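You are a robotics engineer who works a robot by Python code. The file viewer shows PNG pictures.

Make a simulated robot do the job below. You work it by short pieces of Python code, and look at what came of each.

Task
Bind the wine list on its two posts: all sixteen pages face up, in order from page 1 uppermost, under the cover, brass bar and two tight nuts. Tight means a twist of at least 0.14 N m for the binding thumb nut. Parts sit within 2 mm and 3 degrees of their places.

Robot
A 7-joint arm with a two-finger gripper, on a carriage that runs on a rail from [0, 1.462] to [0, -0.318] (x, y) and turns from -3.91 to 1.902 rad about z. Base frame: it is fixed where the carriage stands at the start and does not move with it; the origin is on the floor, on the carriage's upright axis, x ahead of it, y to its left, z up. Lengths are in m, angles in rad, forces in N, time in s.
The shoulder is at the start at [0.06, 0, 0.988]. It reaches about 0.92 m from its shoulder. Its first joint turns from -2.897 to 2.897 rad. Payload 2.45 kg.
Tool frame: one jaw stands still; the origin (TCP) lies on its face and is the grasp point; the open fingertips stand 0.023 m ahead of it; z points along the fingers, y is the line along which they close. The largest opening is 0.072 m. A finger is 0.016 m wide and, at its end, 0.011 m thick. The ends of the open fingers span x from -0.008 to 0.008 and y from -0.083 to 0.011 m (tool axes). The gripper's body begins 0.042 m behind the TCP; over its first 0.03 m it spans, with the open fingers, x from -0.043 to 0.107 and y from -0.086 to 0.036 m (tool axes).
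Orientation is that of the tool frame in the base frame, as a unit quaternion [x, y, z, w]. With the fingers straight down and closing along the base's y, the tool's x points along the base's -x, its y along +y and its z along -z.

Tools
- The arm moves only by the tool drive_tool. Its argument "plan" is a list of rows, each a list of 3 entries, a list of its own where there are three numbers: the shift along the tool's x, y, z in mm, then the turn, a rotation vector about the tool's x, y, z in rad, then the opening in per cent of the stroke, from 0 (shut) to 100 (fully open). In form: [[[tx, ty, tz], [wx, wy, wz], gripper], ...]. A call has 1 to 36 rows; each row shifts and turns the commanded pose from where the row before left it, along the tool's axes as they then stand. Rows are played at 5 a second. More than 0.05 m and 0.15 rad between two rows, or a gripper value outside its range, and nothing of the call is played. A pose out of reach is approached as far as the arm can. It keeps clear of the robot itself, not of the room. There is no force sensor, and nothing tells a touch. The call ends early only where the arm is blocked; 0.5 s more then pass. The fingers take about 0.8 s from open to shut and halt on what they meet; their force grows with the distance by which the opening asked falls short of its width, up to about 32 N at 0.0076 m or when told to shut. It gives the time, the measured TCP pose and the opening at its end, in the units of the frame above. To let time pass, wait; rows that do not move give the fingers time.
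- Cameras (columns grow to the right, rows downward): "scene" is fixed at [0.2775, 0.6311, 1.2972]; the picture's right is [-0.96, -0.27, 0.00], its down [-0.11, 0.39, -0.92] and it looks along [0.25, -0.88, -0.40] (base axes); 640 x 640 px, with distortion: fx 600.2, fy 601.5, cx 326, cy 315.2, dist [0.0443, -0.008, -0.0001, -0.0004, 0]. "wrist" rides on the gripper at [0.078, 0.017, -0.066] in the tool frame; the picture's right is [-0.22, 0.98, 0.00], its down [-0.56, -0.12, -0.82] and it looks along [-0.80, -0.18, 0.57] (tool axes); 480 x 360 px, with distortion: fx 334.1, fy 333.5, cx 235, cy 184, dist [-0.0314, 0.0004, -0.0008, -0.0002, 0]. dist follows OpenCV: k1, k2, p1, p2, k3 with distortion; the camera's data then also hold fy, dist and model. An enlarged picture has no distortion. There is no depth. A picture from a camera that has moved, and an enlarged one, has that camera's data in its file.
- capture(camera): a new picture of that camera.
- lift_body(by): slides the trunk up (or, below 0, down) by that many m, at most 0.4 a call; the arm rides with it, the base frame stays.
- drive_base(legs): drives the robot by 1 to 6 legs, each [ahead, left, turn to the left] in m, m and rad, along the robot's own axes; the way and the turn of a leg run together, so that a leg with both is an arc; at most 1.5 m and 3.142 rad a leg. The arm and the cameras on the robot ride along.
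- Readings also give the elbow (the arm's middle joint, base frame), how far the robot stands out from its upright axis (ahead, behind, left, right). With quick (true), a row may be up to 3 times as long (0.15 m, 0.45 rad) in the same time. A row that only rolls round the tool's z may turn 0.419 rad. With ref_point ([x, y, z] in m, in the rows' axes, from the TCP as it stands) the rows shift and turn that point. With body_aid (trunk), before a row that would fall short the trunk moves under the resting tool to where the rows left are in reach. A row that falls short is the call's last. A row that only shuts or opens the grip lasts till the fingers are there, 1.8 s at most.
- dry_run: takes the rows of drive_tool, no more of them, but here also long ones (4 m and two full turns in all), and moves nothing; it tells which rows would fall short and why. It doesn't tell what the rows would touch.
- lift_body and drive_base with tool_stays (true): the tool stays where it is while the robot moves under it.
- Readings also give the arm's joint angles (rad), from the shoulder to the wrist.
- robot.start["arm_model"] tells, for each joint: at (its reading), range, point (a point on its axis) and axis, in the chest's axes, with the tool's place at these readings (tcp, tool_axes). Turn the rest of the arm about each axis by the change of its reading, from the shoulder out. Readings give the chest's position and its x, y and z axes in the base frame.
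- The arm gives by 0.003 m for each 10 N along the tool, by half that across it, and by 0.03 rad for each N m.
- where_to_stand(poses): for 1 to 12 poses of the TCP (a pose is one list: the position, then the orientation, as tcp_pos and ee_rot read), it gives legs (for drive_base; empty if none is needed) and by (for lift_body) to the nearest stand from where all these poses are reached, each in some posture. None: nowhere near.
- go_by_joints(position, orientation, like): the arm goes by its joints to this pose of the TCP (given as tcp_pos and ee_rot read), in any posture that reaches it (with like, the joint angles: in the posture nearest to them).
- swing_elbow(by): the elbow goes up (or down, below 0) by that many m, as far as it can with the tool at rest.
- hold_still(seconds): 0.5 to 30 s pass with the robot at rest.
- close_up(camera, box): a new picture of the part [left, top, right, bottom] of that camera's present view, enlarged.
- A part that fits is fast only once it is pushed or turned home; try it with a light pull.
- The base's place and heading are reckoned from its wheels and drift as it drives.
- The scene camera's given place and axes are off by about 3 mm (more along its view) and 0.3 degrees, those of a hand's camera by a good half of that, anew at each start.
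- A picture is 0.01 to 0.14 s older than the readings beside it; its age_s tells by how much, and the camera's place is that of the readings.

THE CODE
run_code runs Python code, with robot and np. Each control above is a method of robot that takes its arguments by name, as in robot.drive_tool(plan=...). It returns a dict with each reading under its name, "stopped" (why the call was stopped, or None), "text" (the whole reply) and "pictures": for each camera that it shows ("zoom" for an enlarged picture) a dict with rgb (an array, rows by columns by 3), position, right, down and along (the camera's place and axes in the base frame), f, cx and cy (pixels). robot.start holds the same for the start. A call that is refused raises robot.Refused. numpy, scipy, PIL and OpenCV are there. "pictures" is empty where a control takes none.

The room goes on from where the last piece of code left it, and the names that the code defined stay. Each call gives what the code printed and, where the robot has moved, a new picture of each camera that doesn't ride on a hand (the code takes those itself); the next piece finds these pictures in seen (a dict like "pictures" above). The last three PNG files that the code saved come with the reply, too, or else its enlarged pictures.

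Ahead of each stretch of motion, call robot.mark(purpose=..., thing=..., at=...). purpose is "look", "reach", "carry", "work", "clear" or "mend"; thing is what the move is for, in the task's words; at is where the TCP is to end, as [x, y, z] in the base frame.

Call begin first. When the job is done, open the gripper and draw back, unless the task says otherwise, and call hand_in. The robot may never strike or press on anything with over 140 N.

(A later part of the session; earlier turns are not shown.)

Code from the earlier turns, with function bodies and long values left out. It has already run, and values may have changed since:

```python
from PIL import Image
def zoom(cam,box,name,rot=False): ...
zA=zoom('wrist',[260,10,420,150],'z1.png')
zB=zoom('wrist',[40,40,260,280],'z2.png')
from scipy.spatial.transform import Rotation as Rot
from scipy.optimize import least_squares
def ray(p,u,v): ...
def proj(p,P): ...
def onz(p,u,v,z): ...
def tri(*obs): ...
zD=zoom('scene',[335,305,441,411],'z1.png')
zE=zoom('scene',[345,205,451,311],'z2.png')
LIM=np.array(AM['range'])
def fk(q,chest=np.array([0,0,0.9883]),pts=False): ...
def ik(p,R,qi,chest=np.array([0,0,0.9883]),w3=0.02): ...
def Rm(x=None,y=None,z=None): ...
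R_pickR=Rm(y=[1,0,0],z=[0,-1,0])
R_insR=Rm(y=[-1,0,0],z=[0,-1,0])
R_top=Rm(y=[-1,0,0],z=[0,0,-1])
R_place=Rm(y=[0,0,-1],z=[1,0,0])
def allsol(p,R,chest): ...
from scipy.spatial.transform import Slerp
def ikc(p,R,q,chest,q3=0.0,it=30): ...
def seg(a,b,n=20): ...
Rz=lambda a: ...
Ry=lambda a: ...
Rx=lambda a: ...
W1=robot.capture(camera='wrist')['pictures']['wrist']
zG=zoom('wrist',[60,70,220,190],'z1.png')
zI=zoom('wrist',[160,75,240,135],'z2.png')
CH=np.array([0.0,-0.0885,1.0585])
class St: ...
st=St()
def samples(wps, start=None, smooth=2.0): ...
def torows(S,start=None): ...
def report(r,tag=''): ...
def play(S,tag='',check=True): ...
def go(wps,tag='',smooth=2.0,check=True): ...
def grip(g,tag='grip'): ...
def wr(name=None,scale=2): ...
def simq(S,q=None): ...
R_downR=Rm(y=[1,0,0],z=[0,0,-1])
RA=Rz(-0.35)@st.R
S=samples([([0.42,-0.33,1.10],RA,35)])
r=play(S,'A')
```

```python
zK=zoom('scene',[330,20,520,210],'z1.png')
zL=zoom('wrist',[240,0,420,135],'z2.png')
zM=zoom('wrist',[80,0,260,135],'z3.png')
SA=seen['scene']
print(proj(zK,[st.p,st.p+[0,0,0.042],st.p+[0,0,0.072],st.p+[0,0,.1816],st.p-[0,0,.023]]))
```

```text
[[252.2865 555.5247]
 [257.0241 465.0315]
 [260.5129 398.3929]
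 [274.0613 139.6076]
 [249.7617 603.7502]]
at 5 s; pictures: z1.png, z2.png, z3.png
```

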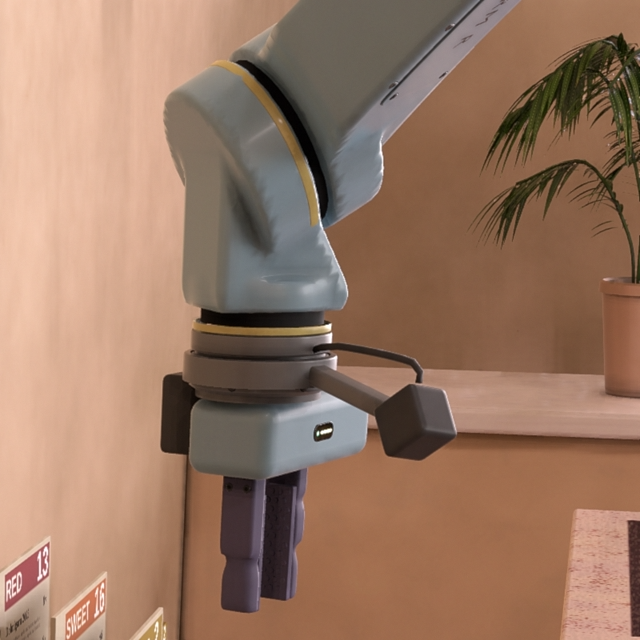

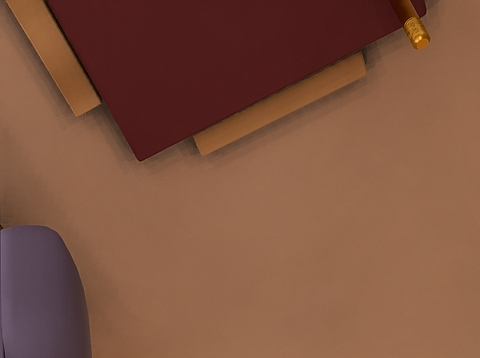

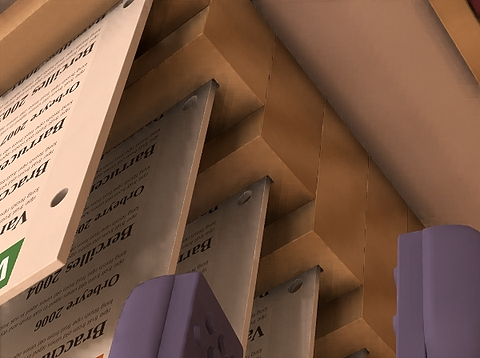

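```python
S=samples([([0.55,-0.37,1.06],R_downR,28)])
r=play(S,'B')
WB=wr('w.png')
zN=zoom('wrist',[160,0,320,120],'z1.png')
zO=zoom('wrist',[40,0,200,120],'z2.png')
```

```text
B t 8.1 tcp [0.5503, -0.3688, 1.0615] err mm [0.3 1.2 1.5] mrad [-0. -3. -3.] w 0.0205 q [0.171, 0.67, -0.569, 1.478, 0.023, 1.3, 0.393] elb [ 0.33 -0.16  1.35] chz 1.0591
at 8 s; pictures: scene, w.png, z1.png, z2.png
```

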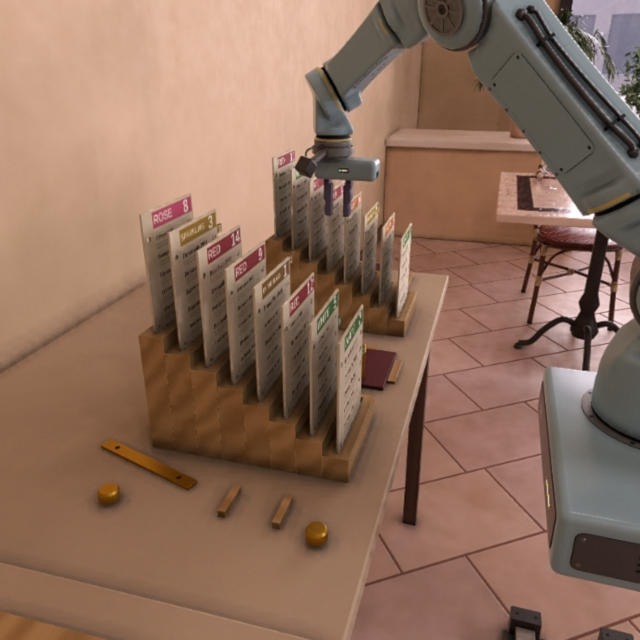

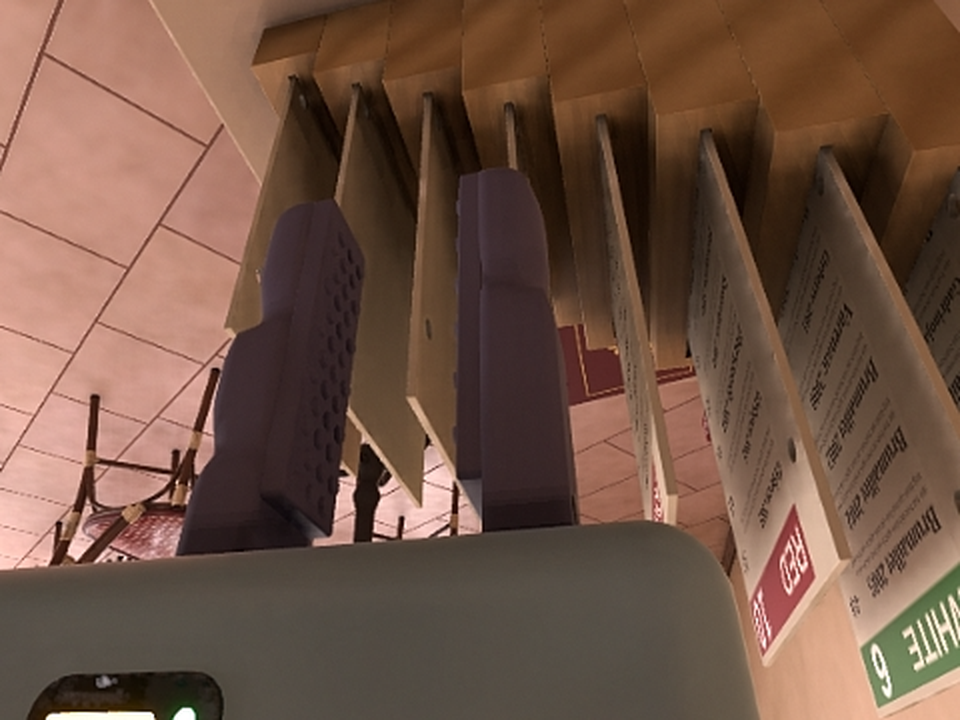

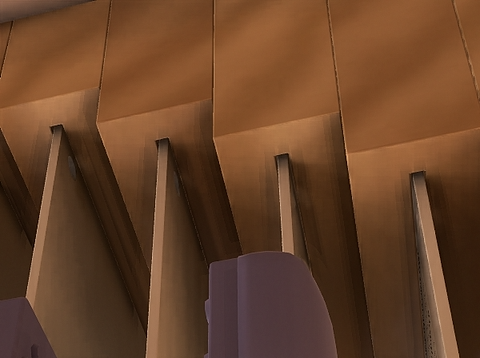

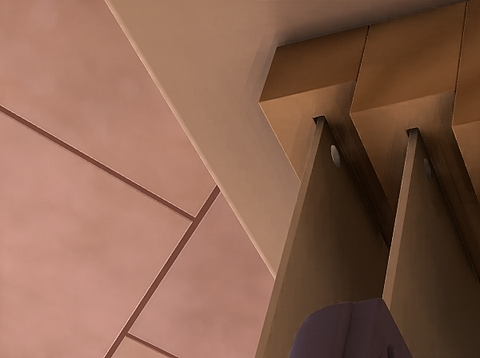

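```python
def zoom2(cam,box,name,s=2):
    z=robot.close_up(camera=cam,box=box)['pictures']['zoom']
    im=Image.fromarray(z['rgb']);im.resize((im.width*s,im.height*s),Image.BICUBIC).save(name)
    z=dict(z);z['f']*=s;z['cx']=z['cx']*s+(s-1)/2;z['cy']=z['cy']*s+(s-1)/2
    z['rgb']=np.array(im.resize((im.width*s,im.height*s),Image.BICUBIC));return z
zP=zoom2('wrist',[226,25,306,85],'z1.png')
zQ=zoom2('wrist',[310,220,430,310],'z2.png')
zR=zoom2('wrist',[320,30,450,128],'z3.png')
print({a:b for a,b in zP.items() if a!='rgb'})
```

```text
{'position': array([ 0.5663, -0.2915,  1.1254]), 'right': array([ 0.9756, -0.2193,  0.001 ]), 'down': array([-0.1266, -0.5592,  0.8193]), 'along': array([-0.1791, -0.7994, -0.5734]), 'f': 3916.2, 'cx': 113.5, 'cy': 1881.5, 'age_s': 0.015}
at 8 s; pictures: z1.png, z2.png, z3.png
```

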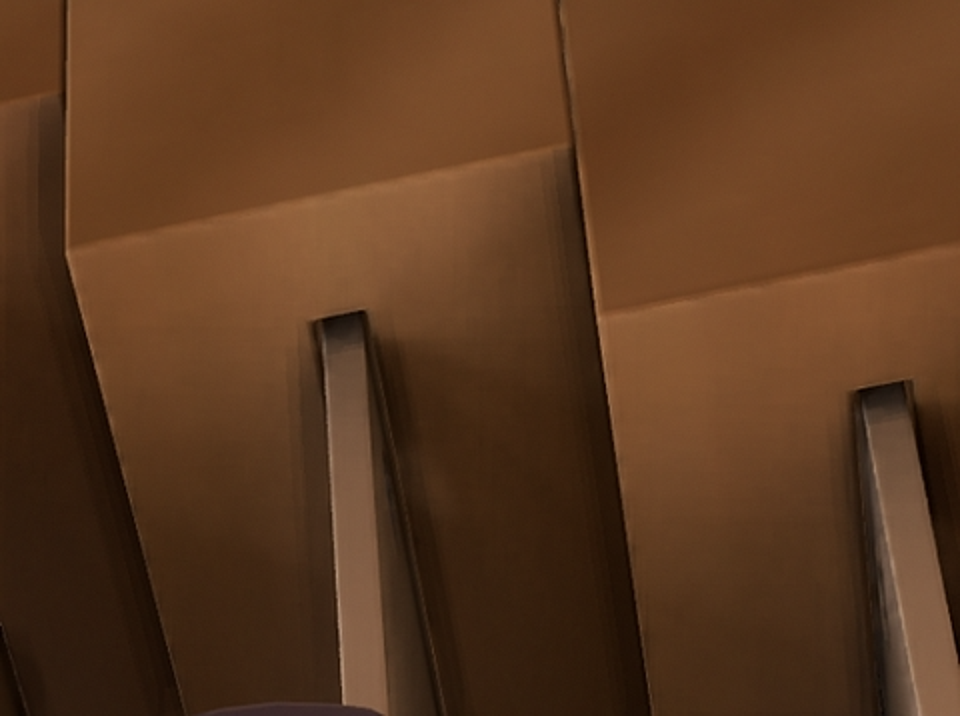

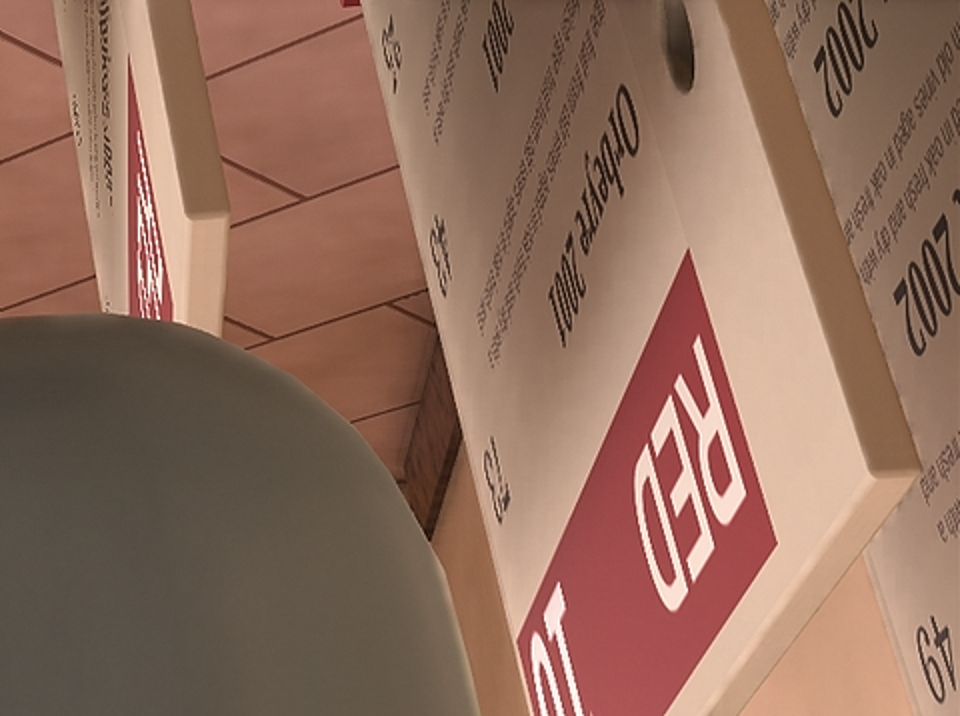

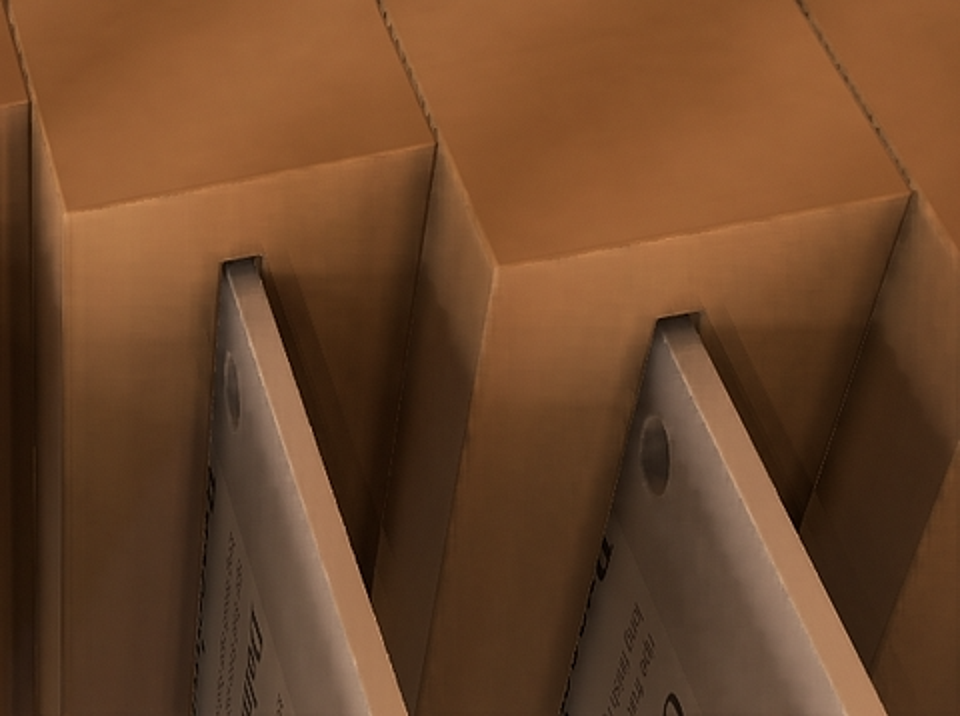

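```python
names=['x0','px','ys','z0','dz','yp','wp','ztop','zt','bx0','bx1','by0','by1','bz','pX','pY','pZ','pd']
init=dict(x0=.422,px=.036,ys=-.449,z0=.812,dz=.02,yp=-.461,wp=.125,ztop=.973,zt=.774,bx0=.42,bx1=.616,by0=-.364,by1=-.23,bz=.784,pX=.458,pY=-.243,pZ=.853,pd=.12)
def mpt(m,n):
    t,k=n
    if t=='F':return [m['x0']+k*m['px'],m['ys'],m['z0']+k*m['dz']]
    if t=='B':return [m['x0']+(k+1)*m['px'],m['ys'],m['z0']+k*m['dz']]
    if t=='G':return [m['x0']+k*m['px'],m['ys'],m['zt']]
    xc=m['x0']+(k+.5)*m['px']
    if t=='TLf':return [xc-.0015,m['yp'],m['ztop']+k*m['dz']]
    if t=='TLb':return [xc+.0015,m['yp'],m['ztop']+k*m['dz']]
    if t=='TRf':return [xc-.0015,m['yp']-m['wp'],m['ztop']+k*m['dz']]
    if t=='b':return [[m['bx0'],m['bx0'],m['bx1'],m['bx1']][k],[m['by0'],m['by1'],m['by0'],m['by1']][k],m['bz']]
    if t=='tip':return [m['pX']+k*m['pd'],m['pY'],m['pZ']]
OBS=[('B',zP,[(('F',3),68,252),(('B',3),569,146),(('F',4),604,316),(('B',2),62,92)]),
('B',zR,[(('B',4),29,101),(('F',5),67,212),(('B',5),436,144),(('F',6),497,267),(('B',6),911,192)]),
('B',zQ,[(('TLf',4),188,219),(('TLb',4),229,213),(('TLf',5),873,477),(('TLb',5),920,470)]),
('B',zO,[(('F',0),259,101),(('B',0),355,81),(('F',1),351,111),(('G',0),276,48)]),
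('A',zM,[(('B',1),264,106),(('F',2),261,136),(('B',2),316,197),(('F',3),313,231)]),
('A',zL,[(('b',2),139,161),(('b',3),428,11),(('tip',1),422,42)]),
('W1',zI,[(('TRf',0),272,255)]),
('W0',zA,[(('b',0),100,90),(('b',1),319,47),(('b',2),122,303),(('tip',0),316,174),(('tip',1),298,309)]),
('W0',zB,[(('TRf',0),234,181),(('TLf',0),358,164),(('TRf',1),246,218),(('TRf',2),258,251)]),
('S',zD,[(('F',0),419,97),(('B',0),312,87),(('G',0),414,193),(('F',1),318,29),(('B',1),208,18),(('b',0),371,286),(('b',1),291,497),(('tip',0),176,237)]),
('S',zE,[(('TLf',0),342,211),(('TLb',0),333,211),(('TRf',0),403,110),(('TLf',1),230,141),(('TRf',1),302,45),(('TLf',2),120,70)])]
views=['B','A','W1','W0','S']
def adj(p,d):
    q=dict(p);R=Rot.from_rotvec(d[3:]).as_matrix();q['position']=np.array(p['position'])+d[:3]
    for k in('right','down','along'):q[k]=R@np.array(p[k])
    return q
def res(x,show=False):
    m=dict(zip(names,x));D=x[len(names):].reshape(-1,6);out=[]
    for v,p,L in OBS:
        q=adj(p,D[views.index(v)]);sg=max(1.0,p['f']/2000)
        for n,u,vv in L:
            e=proj(q,mpt(m,n))[0]-[u,vv];out+=list(e/sg)
            if show:print(v,n,e.round(1))
    for v,d in zip(views,D): out+=list(d/(np.array([.004]*3+[.005]*3) if v=='S' else np.array([.002]*3+[.004]*3)))
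    return np.array(out)
s=least_squares(res,np.r_[[init[n] for n in names],np.zeros(30)],loss='soft_l1',x_scale=.001)
M=dict(zip(names,s.x));print({k:round(v,4) for k,v in M.items()});DV=s.x[len(names):].reshape(-1,6);print(DV*1000);_=res(s.x,True)
```

```text
{'x0': np.float64(0.4206), 'px': np.float64(0.036), 'ys': np.float64(-0.4476), 'z0': np.float64(0.8138), 'dz': np.float64(0.02), 'yp': np.float64(-0.4598), 'wp': np.float64(0.1265), 'ztop': np.float64(0.9742), 'zt': np.float64(0.7789), 'bx0': np.float64(0.4204), 'bx1': np.float64(0.6143), 'by0': np.float64(-0.3655), 'by1': np.float64(-0.2308), 'bz': np.float64(0.7854), 'pX': np.float64(0.4581), 'pY': np.float64(-0.2448), 'pZ': np.float64(0.8545), 'pd': np.float64(0.1192)}
[[-0.4136 -1.0458  0.5318  1.0155 -2.0423  1.6201]
 [-0.1778 -0.0889 -0.763   0.0928 -1.0765 -2.5605]
 [ 0.4622  0.7     0.1946  0.9124 -0.9584  1.1566]
 [ 0.899  -0.3727 -0.4204  1.0832 -2.4176 -3.198 ]
 [-3.7947  4.1644  1.8334 -0.9841  1.9879  1.2283]]
B ('F', 3) [-2.6 -2.2]
B ('B', 3) [ 6.7 -1.5]
B ('F', 4) [-6.8  0.1]
B ('B', 2) [ 4.6 -0.5]
B ('B', 4) [ 2.3 -0.3]
B ('F', 5) [-4.8  2.2]
B ('B', 5) [ 1.5 -1. ]
B ('F', 6) [-5.   0.8]
B ('B', 6) [0.1 0.2]
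B ('TLf', 4) [-0.9 -0.5]
B ('TLb', 4) [4.7 1.3]
B ('TLf', 5) [-5.4 -2.3]
B ('TLb', 5) [2.  0.8]
B ('F', 0) [-0.7  1.5]
B ('B', 0) [ 2.4 -1. ]
B ('F', 1) [-1.6  2.9]
B ('G', 0) [0.4 0.7]
A ('B', 1) [0.9 0.3]
A ('F', 2) [-1.  -0.9]
A ('B', 2) [-0.   2.5]
A ('F', 3) [-0.1 -0.8]
A ('b', 2) [ 0.4 -0.4]
A ('b', 3) [-0.5  0.6]
A ('tip', 1) [ 0.2 -0.2]
W1 ('TRf', 0) [0. 0.]
W0 ('b', 0) [-0.9  1.9]
W0 ('b', 1) [0.9 0.4]
W0 ('b', 2) [ 0.5 -1.3]
W0 ('tip', 0) [-0.4 -0.3]
W0 ('tip', 1) [-0.2  0.3]
W0 ('TRf', 0) [-0.4 -0.4]
W0 ('TLf', 0) [ 0.9 -2.2]
W0 ('TRf', 1) [ 0.1 -0.3]
W0 ('TRf', 2) [-0.3  1.3]
S ('F', 0) [1.5 0.7]
S ('B', 0) [-0.2 -1.8]
S ('G', 0) [0.8 0.9]
S ('F', 1) [-3.6  0.2]
S ('B', 1) [-1.4 -0.7]
S ('b', 0) [ 2.9 -0.6]
S ('b', 1) [-0.   1.7]
S ('tip', 0) [-0.2 -0.3]
S ('TLf', 0) [-0.   0.4]
S ('TLb', 0) [-0.5 -0.4]
S ('TRf', 0) [-0.7  0.3]
S ('TLf', 1) [ 1.2 -0.7]
S ('TRf', 1) [-0.7  0.7]
S ('TLf', 2) [ 0.6 -0.6]
at 8 s; pictures: none, as the robot has not moved
```

```python
def slotx(k): return 0.4386+0.036*k
def botz(k): return 0.7842+0.02*k
YP=-0.4598
S=samples([([slotx(3)+0.0015+0.006,-0.428,botz(3)+0.13],R_pickR,28)])
print(simq(S)[[0,3,6,9,-1]].round(2))
r=play(S,'prepick')
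WC=wr('w.png')
zK=zoom('scene',[240,110,440,310],'z1.png')
```

```text
[[ 0.2   0.66 -0.51  1.49 -0.03  1.25  0.46  0.  ]
 [ 0.18  0.62 -0.37  1.63 -0.43  0.87  1.    0.  ]
 [ 0.17  0.67 -0.27  1.74 -1.19  0.8   1.77  0.  ]
 [ 0.17  0.79 -0.2   1.8  -1.84  1.12  2.23  0.  ]
 [ 0.22  0.97 -0.13  1.77 -2.29  1.63  2.29  0.  ]]
prepick t 12.0 tcp [0.5438, -0.4268, 1.0051] err mm [-10.3   1.2  30.9] mrad [176. -24.  -8.] w 0.0205 q [-0.459, 1.497, -1.44, 1.824, 0.056, 0.251, 1.407] elb [0.44 0.05 1.08] chz 1.0591 STOP stopped in row 13: the arm was blocked; the commanded pose is now the measured one
time_s: 12.0
tcp_pos: [0.5438, -0.4268, 1.0051]
ee_rot: [0.55, 0.534, -0.45, 0.458]
gripper_width: 0.0205
joint angles: [-0.459, 1.497, -1.44, 1.824, 0.056, 0.251, 1.407]
elbow: [0.4377, 0.0539, 1.0807]
joints allow a turn about the tool's z of: [2.793, -5.411]
trunk travel left (down, up): [-0.542, 0.048]
robot x, y, heading: [0.0005, -0.0893, 0.002]
stands out: [0.596, 0.228, 1.761, 0.439]
chest position: [-0.0012, -0.0874, 1.0591]
chest axes: [[1.0, 0.0001, 0.0005], [-0.0001, 1.0, 0.0001], [-0.0005, -0.0001, 1.0]]
stopped in row 13: the arm was blocked; the commanded pose is now the measured one
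Traceback (most recent call last):
  File "code15", line 6, in <module>
    r=play(S,'prepick')
  File "code10", line 42, in play
    if r['stopped']: print(r['text']); raise RuntimeError('stopped')
                                       ^^^^^^^^^^^^^^^^^^^^^^^^^^^^^
RuntimeError: stopped
at 12 s; pictures: scene
```

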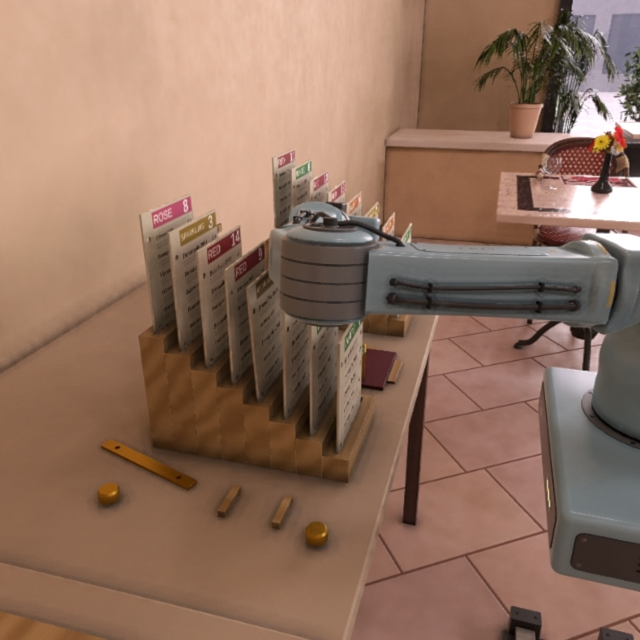

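```python
st.p=np.array(st.last['tcp_pos']);st.R=Rot.from_quat(st.last['ee_rot']).as_matrix()
z1=zoom('scene',[120,170,400,450],'z1.png')
z2=zoom('scene',[220,220,340,340],'z2.png')
WC=wr('w.png')
p,R,P,A=fk(np.array(st.last['joint angles']),CH,True);print(p,P)
```

```text
[ 0.5447 -0.4274  1.0065] [[ 0.06   -0.0885  0.8901]
 [ 0.06   -0.0885  1.0585]
 [ 0.1688 -0.0346  1.0675]
 [ 0.44    0.057   1.0836]
 [ 0.4992 -0.0354  1.07  ]
 [ 0.5454 -0.2485  1.0382]
 [ 0.5451 -0.3175  1.026 ]]
at 12 s; pictures: z1.png, z2.png, w.png
```

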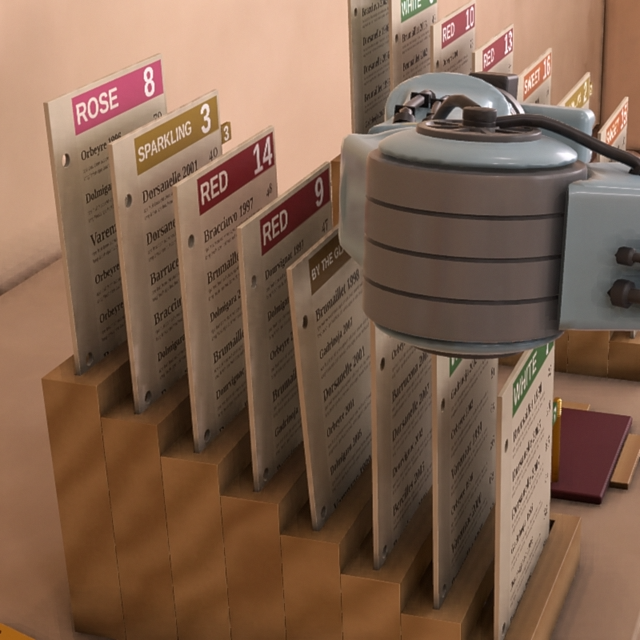

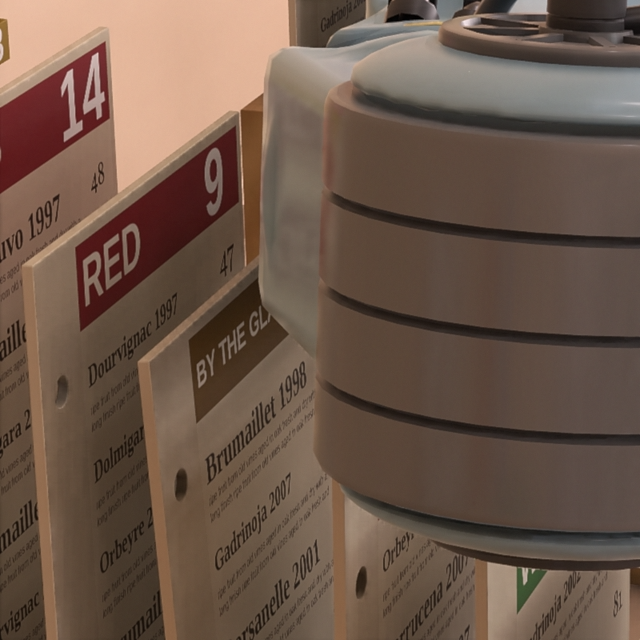

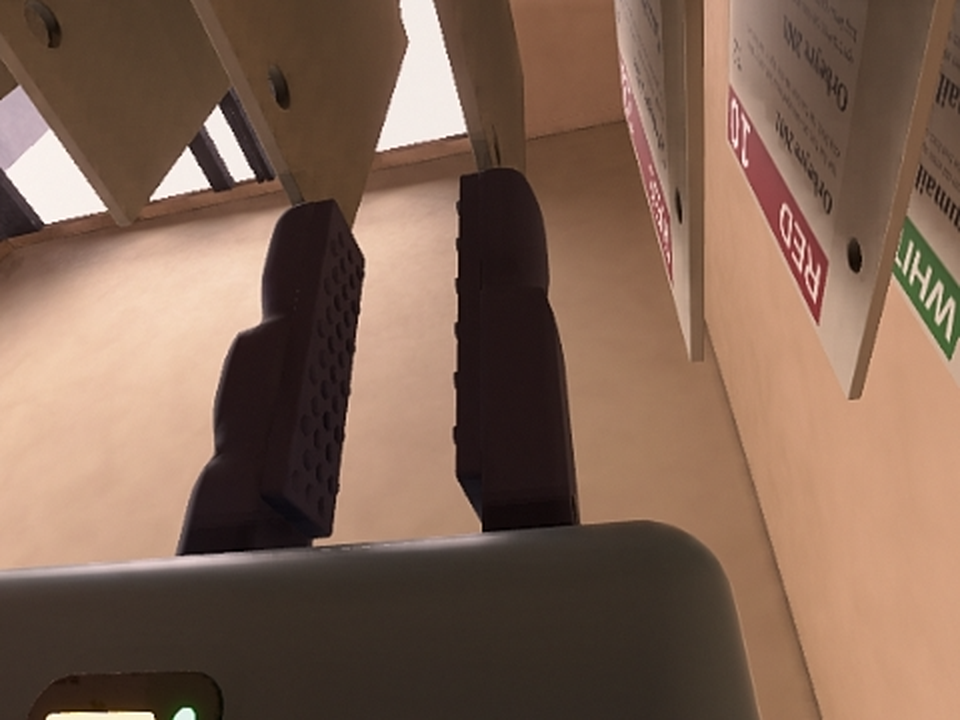

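```python
def jac(q,ch=None):
    pp,RR,P,A=fk(q,CH if ch is None else ch,True)
    return pp,RR,np.array([np.r_[np.cross(A[i],pp-P[i]),A[i]] for i in range(7)]).T
def simp(S,q,start,W=np.ones(7),sub=2,null=None):
    q=np.array(q,float);Q=[];prev=start
    for s_ in S:
        for p,R in seg(prev[:2],s_[:2],sub):
            for it in range(3):
                pp,RR,J=jac(q);e=np.r_[p-pp,Rot.from_matrix(R@RR.T).as_rotvec()]
                Ji=(W[:,None]*J.T)@np.linalg.inv(J@(W[:,None]*J.T)+1e-7*np.eye(6))
                q=q+Ji@e
                if null is not None and it==0: q=q+(np.eye(7)-Ji@J)@null(q)
        prev=s_;Q.append(q.copy())
    return np.array(Q)
s0=(np.array([0.1762,-0.4832,1.2823]),Rot.from_quat([0,1,0,0]).as_matrix(),100)
SA_=samples([([0.42,-0.33,1.10],RA,35)],start=s0);SB_=samples([([0.55,-0.37,1.06],R_downR,28)],start=SA_[-1]);SC_=samples([([0.5438,-0.4268,1.0051],st.R,28)],start=SB_[-1])
qs=[[0.785,0.133,-0.574,1.555,-0.48,1.778,-1.916],st.log[0][5],st.log[1][5],st.log[2][5]]
for S_,a,qa,qb in zip((SA_,SB_,SC_),(s0,SA_[-1],SB_[-1]),qs[:-1],qs[1:]):
    print(simp(S_,qa,a)[-1].round(2),np.round(qb,2))
for q3 in (-1.3,-1.1,-.9,-.7,-.5,-.3,-.1,0.1):
    qq=np.array(qs[-1]) if q3==-1.3 else qq
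    qq,e=ikc(st.p,st.R,qq,CH,q3);print(qq.round(2),fk(qq,CH,True)[2][3].round(3))
```

```text
[ 0.31  0.29 -0.34  1.91 -0.19  1.12 -0.66] [ 0.32  0.29 -0.34  1.91 -0.19  1.12 -0.66]
[ 0.17  0.67 -0.57  1.48  0.03  1.3   0.39] [ 0.17  0.67 -0.57  1.48  0.02  1.3   0.39]
[-0.46  1.5  -1.44  1.83  0.04  0.25  1.42] [-0.46  1.5  -1.44  1.82  0.06  0.25  1.41]
[-0.43  1.37 -1.3   1.83 -0.72  0.3   2.08] [0.438 0.046 1.131]
[-0.37  1.2  -1.1   1.83 -1.28  0.51  2.43] [0.431 0.017 1.19 ]
[-0.27  1.06 -0.9   1.83 -1.55  0.72  2.49] [ 0.421 -0.02   1.235]
[-0.16  0.96 -0.7   1.83 -1.74  0.92  2.47] [ 0.41  -0.059  1.266]
[-0.03  0.89 -0.5   1.83 -1.89  1.1   2.42] [ 0.398 -0.097  1.286]
[ 0.11  0.85 -0.3   1.83 -2.02  1.27  2.36] [ 0.386 -0.135  1.299]
[ 0.25  0.83 -0.1   1.83 -2.14  1.43  2.28] [ 0.374 -0.172  1.305]
[ 0.39  0.83  0.1   1.83 -2.27  1.59  2.19] [ 0.362 -0.208  1.305]
at 12 s; pictures: none, as the robot has not moved
```

```python
robot.mark(purpose='mend',thing='page 1',at=list(st.p))
r=robot.swing_elbow(by=0.225);report(r,'swing');print(r['text'])
z1=zoom('scene',[120,170,400,450],'z1.png')
z2=zoom('scene',[220,220,340,340],'z2.png')
```

```text
swing t 15.3 tcp [0.5436, -0.4273, 1.0052] err mm [-0.2 -0.5  0.1] mrad [-2. -0.  2.] w 0.0205 q [-0.021, 0.89, -0.492, 1.824, -1.892, 1.108, 2.412] elb [ 0.39 -0.1   1.29] chz 1.0589 
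time_s: 15.3
tcp_pos: [0.5436, -0.4273, 1.0052]
ee_rot: [0.549, 0.534, -0.45, 0.459]
gripper_width: 0.0205
joint angles: [-0.021, 0.89, -0.492, 1.824, -1.892, 1.108, 2.412]
elbow: [0.3941, -0.0993, 1.2872]
out of reach, approached as far as the arm can: row 1
trunk travel left (down, up): [-0.542, 0.048]
robot x, y, heading: [0.0005, -0.0893, 0.002]
stands out: [0.61, 0.228, 1.761, 0.439]
chest position: [-0.0008, -0.0875, 1.0589]
chest axes: [[1.0, 0.0, 0.0001], [0.0, 1.0, 0.0002], [-0.0001, -0.0002, 1.0]]
at 15 s; pictures: scene, z1.png, z2.png
```

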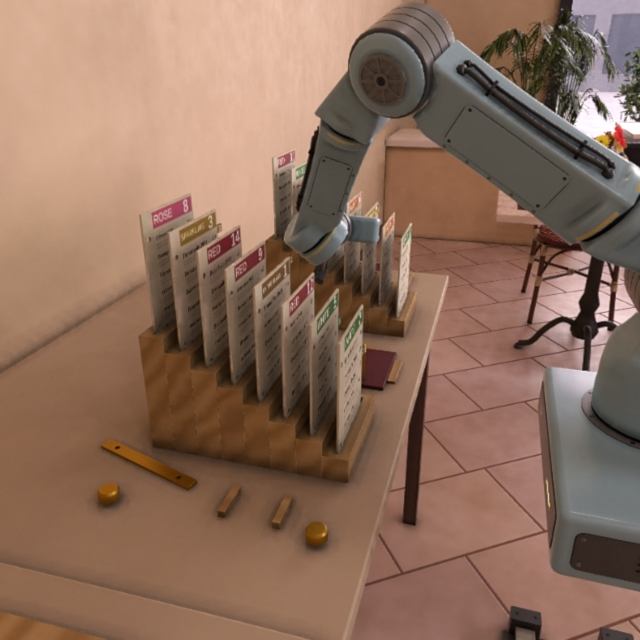

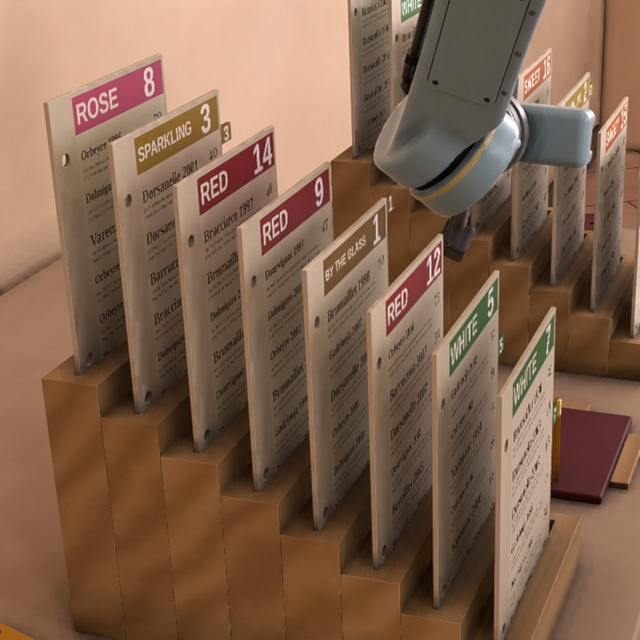

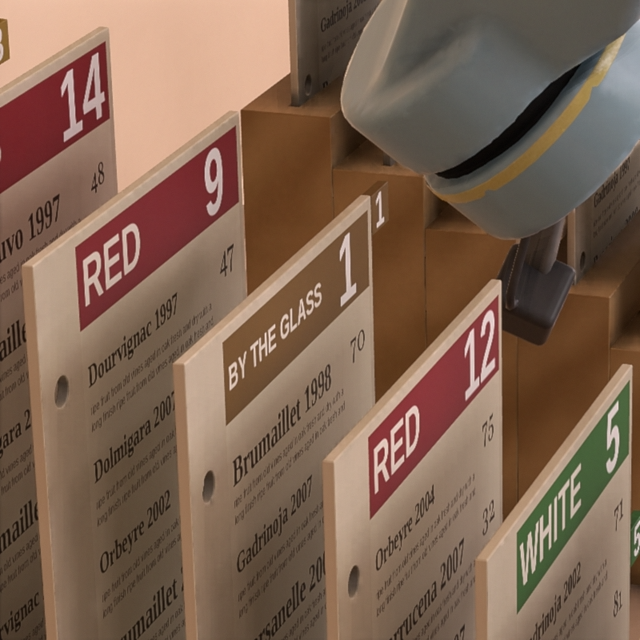

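```python
ZT=0.7785
RIGHT=[4,15,2,16,13,10,6,11];LEFT=[7,5,12,1,9,14,3,8]
YPL=-0.0045   # hole edge of left rack pages (to be refined)
present=set(range(1,17)); st.stack=0.7854
def where(n): return ('R',RIGHT.index(n)) if n in RIGHT else ('L',LEFT.index(n))
def scene_boxes(skip=(),extra=()):
    B={}
    B['table']=([0.372,-0.85,0.74],[1.09,0.6,ZT]);B['wall']=([1.09,-2,0],[1.3,2,3])
    for side,yp in(('R',YP),('L',YPL)):
        for k in range(8):
            B['rack%s%d'%(side,k)]=([slotx(k)-.018,yp-0.126-0.024,ZT],[slotx(k)+.018,yp+0.0122,0.8138+.02*k])
    for n in present:
        if n in skip: continue
        side,k=where(n);yp=YP if side=='R' else YPL
        B['p%d'%n]=([slotx(k)-.002,yp-0.138,botz(k)],[slotx(k)+.002,yp,botz(k)+.19])
    B['board']=([0.4204,-0.3655,ZT],[0.6143,-0.2308,0.7854])
    if st.stack>0.786:B['stack']=([0.423,-0.375,ZT],[0.613,-0.234,st.stack])
    for i in range(2):B['post%d'%i]=([0.455+.1195*i,-0.248,ZT],[0.461+.1195*i,-0.242,0.8545])
    B['nutA']=([0.42,0.10,ZT],[0.45,0.13,0.80]);B['nutB']=([0.69,0.105,ZT],[0.72,0.135,0.80])
    B['cover']=([0.52,-0.84,ZT],[0.66,-0.63,0.805])
    for k,v in extra:B[k]=v
    for k in skip:B.pop(k,None)
    return list(B),np.array([v[0] for v in B.values()]),np.array([v[1] for v in B.values()])
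def boxpts(lo,hi,d=0.006):
    ax=[np.linspace(a,b,max(2,int(np.ceil((b-a)/d))+1)) for a,b in zip(lo,hi)]
    G=np.stack(np.meshgrid(*ax,indexing='ij'),-1);m=np.zeros(G.shape[:3],bool)
    m[0]=m[-1]=True;m[:,0]=m[:,-1]=True;m[:,:,0]=m[:,:,-1]=True
    return G[m]
FING=np.r_[boxpts([-.008,0,-.0],[.008,.011,.023],.004),boxpts([-.009,0,-.042],[.009,.014,0],.004)]
BODY=np.r_[boxpts([-.027,-.086,-.072],[.027,.036,-.042],.004),boxpts([-.043,-.03,-.08],[-.025,.03,-.042],.004)]
CAMB=boxpts([.06,-.004,-.095],[.107,.04,-.052],.004)
RING=np.array([[.04*np.cos(a),.04*np.sin(a),z] for a in np.linspace(0,6.28,40) for z in np.linspace(-.11,-.072,8)])
def bdist(P,lo,hi):
    d=np.maximum(lo[None]-P[:,None],P[:,None]-hi[None])
    return np.linalg.norm(np.maximum(d,0),axis=-1)+np.minimum(d.max(-1),0)
def clear(q,g,boxes,held=None,pose=None):
    nm,lo,hi=boxes;p,R,P,A=fk(q,CH,True)
    if pose is not None:p,R=pose
    w=0.072*g/100;out={}
    parts={'fix':FING,'mov':FING*[1,-1,1]-[0,w,0],'body':BODY,'cam':CAMB,'ring':RING}
    if held is not None:parts['held']=held
    for k,X in parts.items():
        d=bdist(X@R.T+p,lo,hi).min(0);out[k]=(d.min(),nm[d.argmin()])
    L=lambda a,b:np.linspace(a,b,25)
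    for k,X,rad in(('upper',L(P[1],P[3]),.065),('elbow',L(P[3]-.03*A[3],P[3]+.03*A[3]),.065),('fore',np.r_[L(P[3],P[4]),L(P[4],P[5])],.055),('wrist',L(P[5],P[5]+.05*R[:,2]),.06)):
        d=bdist(X,lo,hi).min(0)-rad;out[k]=(d.min(),nm[d.argmin()])
    return out
def check(S,q=None,start=None,held=None,skip=(),extra=(),thr=0.03,tag='',verbose=True):
    q=np.array(st.last['joint angles']) if q is None else q;start=(st.p,st.R,st.g) if start is None else start
    Q=simp(S,q,start);bx=scene_boxes(skip,extra);worst={}
    for i,(qq,s_) in enumerate(zip(Q,S)):
        for k,(d,n) in clear(qq,s_[2],bx,held,s_[:2]).items():
            if k not in worst or d<worst[k][0]:worst[k]=(d,n,i)
    mg=np.minimum(Q-LIM[:,0],LIM[:,1]-Q).min(0);vel=np.abs(np.diff(np.r_[[q],Q],axis=0)).max()
    if verbose:print(tag,len(S),'rows q',Q[-1].round(2),'lim j%d %.2f'%(mg.argmin()+1,mg.min()),'|j6|min %.2f vmax %.2f'%(np.abs(Q[:,5]).min(),vel),{k:(round(d*1000),n,i) for k,(d,n,i) in worst.items() if d<thr})
    st.worst=worst;st.margin=mg.min()
    return Q[-1]
def held_side(h): return boxpts([-(0.19-h),-.003,0],[h,0,.138],.005)   # camera down at pick: tool x points to the page's foot
HELD_TOP=boxpts([-.075,-.003,0.003],[.075,0,.193],.005)
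XB=slotx(3)+0.0015;h=0.13
q=np.array(st.last['joint angles']);cur=(st.p,st.R,st.g)
def step(wps,tag,smooth=2.0,**k):
    global q,cur
    S=samples(wps,start=cur,smooth=smooth);q=check(S,q,cur,tag=tag,**k);cur=S[-1]
step([([XB+.006,-0.428,botz(3)+h],R_pickR,28)],'pre')
step([([XB+.006,YP,botz(3)+h],R_pickR,28),([XB,YP,botz(3)+h],R_pickR,4)],'in',skip=(16,))
XI=slotx(3)-0.0015
step([([XB,YP,botz(3)+h+.05],None,4,.025),([XB,YP,1.20],None,4),([XB,YP,1.21],R_pickR@Rz(-1.57)),([XI,YP,1.20],R_insR),([XI,YP,botz(3)+.06+.035],R_insR)],'flip',skip=(16,),held=held_side(h))
step([([XI,YP,botz(3)+.06],R_insR)],'ins',skip=(16,))
step([([XI-.005,YP,botz(3)+.06],R_insR,22),([XI-.005,YP,1.0],R_insR),([XI-.005,YP-.005,1.037],Rx(.785)@R_insR),([XI-.005,YP-.03,1.04],R_top),([XI-.005,YP-.063,1.037],R_top)],'pivot',skip=(16,))
step([([XI,YP-.063,1.037],R_top,4),([XI,YP-.063,1.09],R_top,4),([XI,YP-.063,1.22],R_top,4)],'lift',skip=(16,),held=HELD_TOP)
```

```text
pre 4 rows q [-0.07  1.06 -0.55  1.77 -1.96  1.24  2.48] lim j7 0.52 |j6|min 1.13 vmax 0.06 {'fix': (9, 'p16', 1), 'mov': (9, 'p2', 0), 'fore': (6, 'p1', 3)}
in 3 rows q [-0.01  1.07 -0.57  1.75 -2.    1.2   2.52] lim j7 0.48 |j6|min 1.20 vmax 0.03 {'fix': (16, 'p13', 0), 'mov': (11, 'p2', 0), 'fore': (14, 'p1', 0)}
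flip 36 rows q [-0.13  1.23 -0.75  1.73 -1.82  0.99 -0.5 ] lim j7 0.49 |j6|min 0.92 vmax 0.14 {'fix': (18, 'p2', 33), 'mov': (19, 'p2', 0), 'body': (30, 'rackR5', 35), 'held': (-17, 'rackR3', 0), 'fore': (-9, 'p1', 35)}
ins 3 rows q [-0.11  1.3  -0.73  1.7  -1.81  1.01 -0.47] lim j2 0.76 |j6|min 1.00 vmax 0.03 {'fix': (18, 'p2', 0), 'mov': (3, 'rackR4', 2), 'body': (30, 'rackR3', 1), 'fore': (-24, 'p12', 2), 'wrist': (5, 'post1', 2)}
pivot 17 rows q [ 0.83  0.86  0.19  1.08 -0.57  1.44 -2.63] lim j7 0.37 |j6|min 0.70 vmax 0.23 {'fix': (14, 'p2', 2), 'mov': (7, 'rackR4', 0), 'body': (2, 'p10', 12), 'fore': (-21, 'p12', 0), 'wrist': (10, 'post1', 0)}
lift 7 rows q [ 0.72  1.07 -0.04  0.04 -1.1   2.7  -3.44] lim j7 -0.44 |j6|min 1.46 vmax 0.39 {'fix': (19, 'p2', 0), 'mov': (14, 'p13', 0), 'body': (9, 'p10', 0), 'held': (-17, 'rackR3', 0)}
at 15 s; pictures: none, as the robot has not moved
```

```python
DEL=np.radians(8);h=0.126
def Rpick(d): return Rx(-d)@R_pickR      # tool pointing up by d
def Rins(d): return Rx(d)@R_insR         # tool pointing down by d
print(Rpick(DEL)[:,2],Rins(DEL)[:,2])
def held_side(h,d):
    X=boxpts([-(0.19-h),-.003,0],[h,0,.138],.005)
    return X@(R_pickR.T@Rpick(d))
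YC=YP-0.063
for q3 in (0.0,0.3,0.55):
    print('---',q3)
    cur=(np.array([XB+.006,-0.428,botz(3)+h]),Rpick(DEL),28)
    q,e=ikc(cur[0],cur[1],np.array([.4,1.1,0,1.75,-2.4,1.7,2.3]),CH,q3);print(q.round(2),e)
    step([([XB+.006,YP,botz(3)+h],None,28),([XB,YP,botz(3)+h],None,4)],'in',skip=(16,))
    step([([XB,YP,botz(3)+h+.05],None,4,.025),([XB,YP,1.18],None,4),([XB,YP,1.18],R_pickR@Rz(-1.57)),([XI,YP,1.14],Rins(DEL)),([XI,YP,botz(3)+.064+.035],None)],'flip',skip=(16,'rackR3'),held=held_side(h,DEL))
    step([([XI,YP,botz(3)+.064],None)],'ins',skip=(16,))
    step([([XI-.005,YP,botz(3)+.08],None,22),([XI-.005,YP,1.0],Rins(.4)),([XI-.005,YP-.005,1.04],Rins(.9)),([XI-.005,YP-.03,1.042],R_top),([XI-.005,YC,1.038],R_top)],'pivot',skip=(16,))
    step([([XI,YC,1.038],R_top,4),([XI,YC,1.085],R_top,4),([XI,-0.33,1.13],R_top,4)],'lift',skip=(16,'rackR3'),held=HELD_TOP)
    q1,c1=q.copy(),cur
    for wp in ([([0.43,-0.307,0.90],R_place)],[([0.46,-0.307,1.05],Ry(-.785)@R_top),([0.425,-0.307,0.90],R_place)],[([0.46,-0.307,1.05],Ry(-.785)@R_top@Rz(.4)),([0.425,-0.307,0.90],R_place)],[([0.46,-0.307,1.05],Rx(-.3)@Ry(-.785)@R_top),([0.425,-0.307,0.90],R_place)]):
        q,cur=q1.copy(),c1
        step(wp,'toplace',skip=(16,),held=HELD_TOP);print('    elbow',fk(q,CH,True)[2][3])
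```

```text
[ 0.     -0.9903  0.1392] [ 0.     -0.9903 -0.1392]
--- 0.0
[ 0.31  1.03  0.    1.75 -2.54  1.94  2.16] 9.937749588282105e-08
in 3 rows q [ 0.37  1.04 -0.01  1.73 -2.57  1.9   2.18] lim j5 0.29 |j6|min 1.90 vmax 0.03 {'fix': (16, 'p13', 0), 'mov': (11, 'p2', 0), 'cam': (24, 'rackR3', 2)}
flip 34 rows q [ 0.18  1.01 -0.28  1.75 -2.12  1.3  -0.7 ] lim j5 0.29 |j6|min 1.24 vmax 0.14 {'fix': (18, 'p2', 31), 'mov': (19, 'p2', 0), 'cam': (24, 'rackR4', 0), 'held': (16, 'rackR2', 0)}
ins 3 rows q [ 0.19  1.08 -0.27  1.73 -2.13  1.31 -0.66] lim j5 0.73 |j6|min 1.30 vmax 0.04 {'fix': (18, 'p2', 0), 'mov': (6, 'rackR4', 2), 'body': (27, 'rackR6', 2)}
pivot 14 rows q [ 0.94  0.89  0.44  1.08 -0.79  1.48 -2.53] lim j7 0.47 |j6|min 0.92 vmax 0.21 {'fix': (14, 'p2', 2), 'mov': (11, 'p13', 2), 'body': (5, 'p10', 9)}
lift 8 rows q [ 0.8   0.54  0.53  1.46 -0.69  1.44 -2.22] lim j7 0.43 |j6|min 1.44 vmax 0.12 {'fix': (20, 'p2', 0), 'mov': (14, 'p13', 0), 'body': (11, 'p10', 0), 'held': (14, 'rackR2', 0)}
toplace 14 rows q [ 1.61  1.4   0.8   2.45 -0.58 -1.26 -2.08] lim j4 0.08 |j6|min 0.08 vmax 0.28 {}
    elbow [ 0.0722 -0.4937  1.1016]
toplace 14 rows q [ 1.71  1.5   0.89  2.46 -0.6  -1.09 -2.26] lim j4 0.04 |j6|min 0.11 vmax 0.27 {}
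    elbow [ 0.0316 -0.4952  1.0622]
toplace 15 rows q [ 1.69  1.47  0.86  2.46 -0.6  -1.14 -2.2 ] lim j4 0.02 |j6|min 0.02 vmax 0.26 {}
    elbow [ 0.0417 -0.4955  1.0742]
toplace 14 rows q [ 1.33  1.19  0.48  2.46 -0.47 -1.69 -1.67] lim j4 0.01 |j6|min 0.05 vmax 0.32 {}
    elbow [ 0.171  -0.4622  1.1779]
--- 0.3
[ 0.52  1.06  0.3   1.75 -2.88  2.25  1.89] 1.4286269700407048e-07
in 3 rows q [ 0.58  1.06  0.3   1.73 -2.91  2.2   1.91] lim j5 -0.04 |j6|min 2.20 vmax 0.03 {'fix': (16, 'p13', 0), 'mov': (11, 'p2', 0), 'cam': (24, 'rackR3', 2)}
flip 34 rows q [ 0.39  0.98  0.01  1.75 -2.33  1.56 -0.85] lim j5 -0.04 |j6|min 1.46 vmax 0.14 {'fix': (18, 'p2', 31), 'mov': (19, 'p2', 0), 'cam': (24, 'rackR4', 0), 'held': (16, 'rackR2', 0)}
ins 3 rows q [ 0.38  1.06  0.01  1.73 -2.35  1.57 -0.81] lim j5 0.52 |j6|min 1.56 vmax 0.04 {'fix': (18, 'p2', 0), 'mov': (6, 'rackR4', 2), 'body': (27, 'rackR6', 2)}
pivot 14 rows q [ 1.04  0.94  0.68  1.08 -1.01  1.54 -2.45] lim j5 0.52 |j6|min 1.11 vmax 0.17 {'fix': (14, 'p2', 2), 'mov': (11, 'p13', 2), 'body': (5, 'p10', 9)}
lift 8 rows q [ 0.96  0.61  0.81  1.46 -0.89  1.5  -2.11] lim j7 0.51 |j6|min 1.50 vmax 0.12 {'fix': (20, 'p2', 0), 'mov': (14, 'p13', 0), 'body': (11, 'p10', 0), 'held': (14, 'rackR2', 0)}
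toplace 14 rows q [ 1.4   1.23  0.57  2.45 -0.5  -1.58 -1.77] lim j4 0.08 |j6|min 0.09 vmax 0.32 {}
    elbow [ 0.148  -0.4727  1.1627]
toplace 14 rows q [ 1.5   1.3   0.66  2.46 -0.56 -1.44 -1.9 ] lim j4 0.04 |j6|min 0.13 vmax 0.30 {}
    elbow [ 0.1109 -0.4848  1.1396]
toplace 15 rows q [ 1.47  1.27  0.62  2.46 -0.54 -1.5  -1.85] lim j4 0.02 |j6|min 0.02 vmax 0.29 {}
    elbow [ 0.1239 -0.4808  1.1491]
toplace 14 rows q [ 1.07  1.11  0.21  2.46 -0.28 -2.03 -1.34] lim j4 0.01 |j6|min 0.07 vmax 0.42 {}
    elbow [ 0.2482 -0.4183  1.2068]
--- 0.55
[ 0.69  1.13  0.55  1.75 -3.28  2.57  1.55] 5.503108859765095e-07
in 3 rows q [ 0.76  1.14  0.57  1.73 -3.3   2.51  1.56] lim j5 -0.44 |j6|min 2.51 vmax 0.03 {'fix': (16, 'p13', 0), 'mov': (11, 'p2', 0), 'cam': (24, 'rackR3', 2)}
flip 34 rows q [ 0.57  1.01  0.28  1.75 -2.55  1.8  -1.02] lim j5 -0.43 |j6|min 1.68 vmax 0.13 {'fix': (18, 'p2', 31), 'mov': (19, 'p2', 0), 'cam': (24, 'rackR4', 0), 'held': (16, 'rackR2', 0)}
ins 3 rows q [ 0.56  1.08  0.27  1.73 -2.57  1.81 -0.98] lim j5 0.29 |j6|min 1.80 vmax 0.04 {'fix': (18, 'p2', 0), 'mov': (6, 'rackR4', 2), 'body': (27, 'rackR6', 2)}
pivot 14 rows q [ 1.13  1.02  0.96  1.08 -1.29  1.66 -2.38] lim j5 0.30 |j6|min 1.35 vmax 0.15 {'fix': (14, 'p2', 2), 'mov': (11, 'p13', 2), 'body': (5, 'p10', 9)}
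lift 8 rows q [ 1.1   0.74  1.13  1.46 -1.16  1.63 -2.  ] lim j7 0.57 |j6|min 1.63 vmax 0.12 {'fix': (20, 'p2', 0), 'mov': (14, 'p13', 0), 'body': (11, 'p10', 0), 'held': (14, 'rackR2', 0)}
toplace 14 rows q [ 1.97  1.98  1.22  2.45 -3.65  0.62 -0.36] lim j5 -0.79 |j6|min 0.32 vmax 0.77 {}
    elbow [-0.0487 -0.4415  0.8859]
toplace 14 rows q [ 1.28  1.17  0.43  2.46 -0.44 -1.76 -1.61] lim j4 0.04 |j6|min 0.31 vmax 0.68 {}
    elbow [ 0.1857 -0.4551  1.1851]
toplace 15 rows q [ 1.2   1.14  0.35  2.46 -0.38 -1.86 -1.51] lim j4 0.02 |j6|min 0.04 vmax 0.52 {}
    elbow [ 0.2103 -0.4418  1.1954]
toplace 14 rows q [ 1.94  1.88  1.16  2.46 -3.83  0.67 -0.17] lim j5 -0.97 |j6|min 0.36 vmax 0.59 {}
    elbow [-0.0458 -0.4569  0.9198]
at 15 s; pictures: none, as the robot has not moved
```

```python
def checkj(qa,qb,g,held=None,skip=(),thr=0.04,tag='',n=30):
    bx=scene_boxes(skip);worst={};P=[]
    for i,t in enumerate(np.linspace(0,1,n)):
        qq=qa*(1-t)+qb*t;P.append(fk(qq,CH)[0])
        for k,(d,nn) in clear(qq,g,bx,held).items():
            if k not in worst or d<worst[k][0]:worst[k]=(d,nn,i)
    P=np.array(P);u=P[-1]-P[0];t=np.clip((P-P[0])@u/(u@u),0,1);dev=np.linalg.norm(P-P[0]-t[:,None]*u,axis=1).max()
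    print(tag,'dev %.3f sink %.3f'%(dev,min(P[0,2],P[-1,2])-P[:,2].min()),{k:(round(d*1000),n,i) for k,(d,n,i) in worst.items() if d<thr})
    st.worst=worst
    return P
def goj(p,R,qlike,tag=''):
    r=robot.go_by_joints(position=[float(a) for a in p],orientation=[float(a) for a in Rot.from_matrix(R).as_quat()],like=[float(a) for a in qlike])
    st.p,st.R=np.array(p,float),R;report(r,tag)
    if r['stopped']: print(r['text']);raise RuntimeError('stopped')
    return r
pp=np.array([XB+.006,-0.424,botz(3)+h]);ql,e=ikc(pp,Rpick(DEL),np.array([.4,1.1,0,1.75,-2.4,1.7,2.3]),CH,0.05);print(ql)
P=checkj(np.array(st.last['joint angles']),ql,28);print(P[::5])
if min(v[0] for v in st.worst.values())>0.005:
    robot.mark(purpose='reach',thing='page 16',at=[XB,YP,botz(3)+h])
    r=goj(pp,Rpick(DEL),ql,'prepick');print(r['text'])
    WC=wr('w.png')
    z1=zoom('scene',[260,190,400,330],'z1.png')
```

```text
[ 0.3406  1.0308  0.05    1.7505 -2.5894  1.9967  2.1251]
 dev 0.004 sink 0.000 {'fix': (6, 'p16', 8), 'mov': (7, 'p2', 4), 'fore': (34, 'p1', 13), 'wrist': (33, 'post1', 29)}
[[ 0.5444 -0.4279  1.0067]
 [ 0.5466 -0.4298  0.998 ]
 [ 0.5493 -0.4302  0.9903]
 [ 0.5519 -0.4295  0.9836]
 [ 0.5539 -0.4278  0.9779]
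 [ 0.5547 -0.4257  0.9732]]
prepick t 17.4 tcp [0.5533, -0.4243, 0.9697] err mm [-0.8 -0.3 -0.5] mrad [-1. -1. -1.] w 0.0205 q [0.318, 1.031, 0.017, 1.751, -2.559, 1.967, 2.152] elb [ 0.41 -0.2   1.23] chz 1.059 
time_s: 17.4
tcp_pos: [0.5533, -0.4243, 0.9697]
ee_rot: [0.464, 0.463, -0.534, 0.534]
gripper_width: 0.0205
joint angles: [0.318, 1.031, 0.017, 1.751, -2.559, 1.967, 2.152]
elbow: [0.4092, -0.2035, 1.2339]
trunk travel left (down, up): [-0.542, 0.048]
robot x, y, heading: [0.0005, -0.0893, 0.002]
stands out: [0.616, 0.228, 1.761, 0.439]
chest position: [-0.0009, -0.0875, 1.059]
chest axes: [[1.0, 0.0, 0.0002], [0.0, 1.0, 0.0002], [-0.0002, -0.0002, 1.0]]
at 17 s; pictures: scene, w.png, z1.png
```

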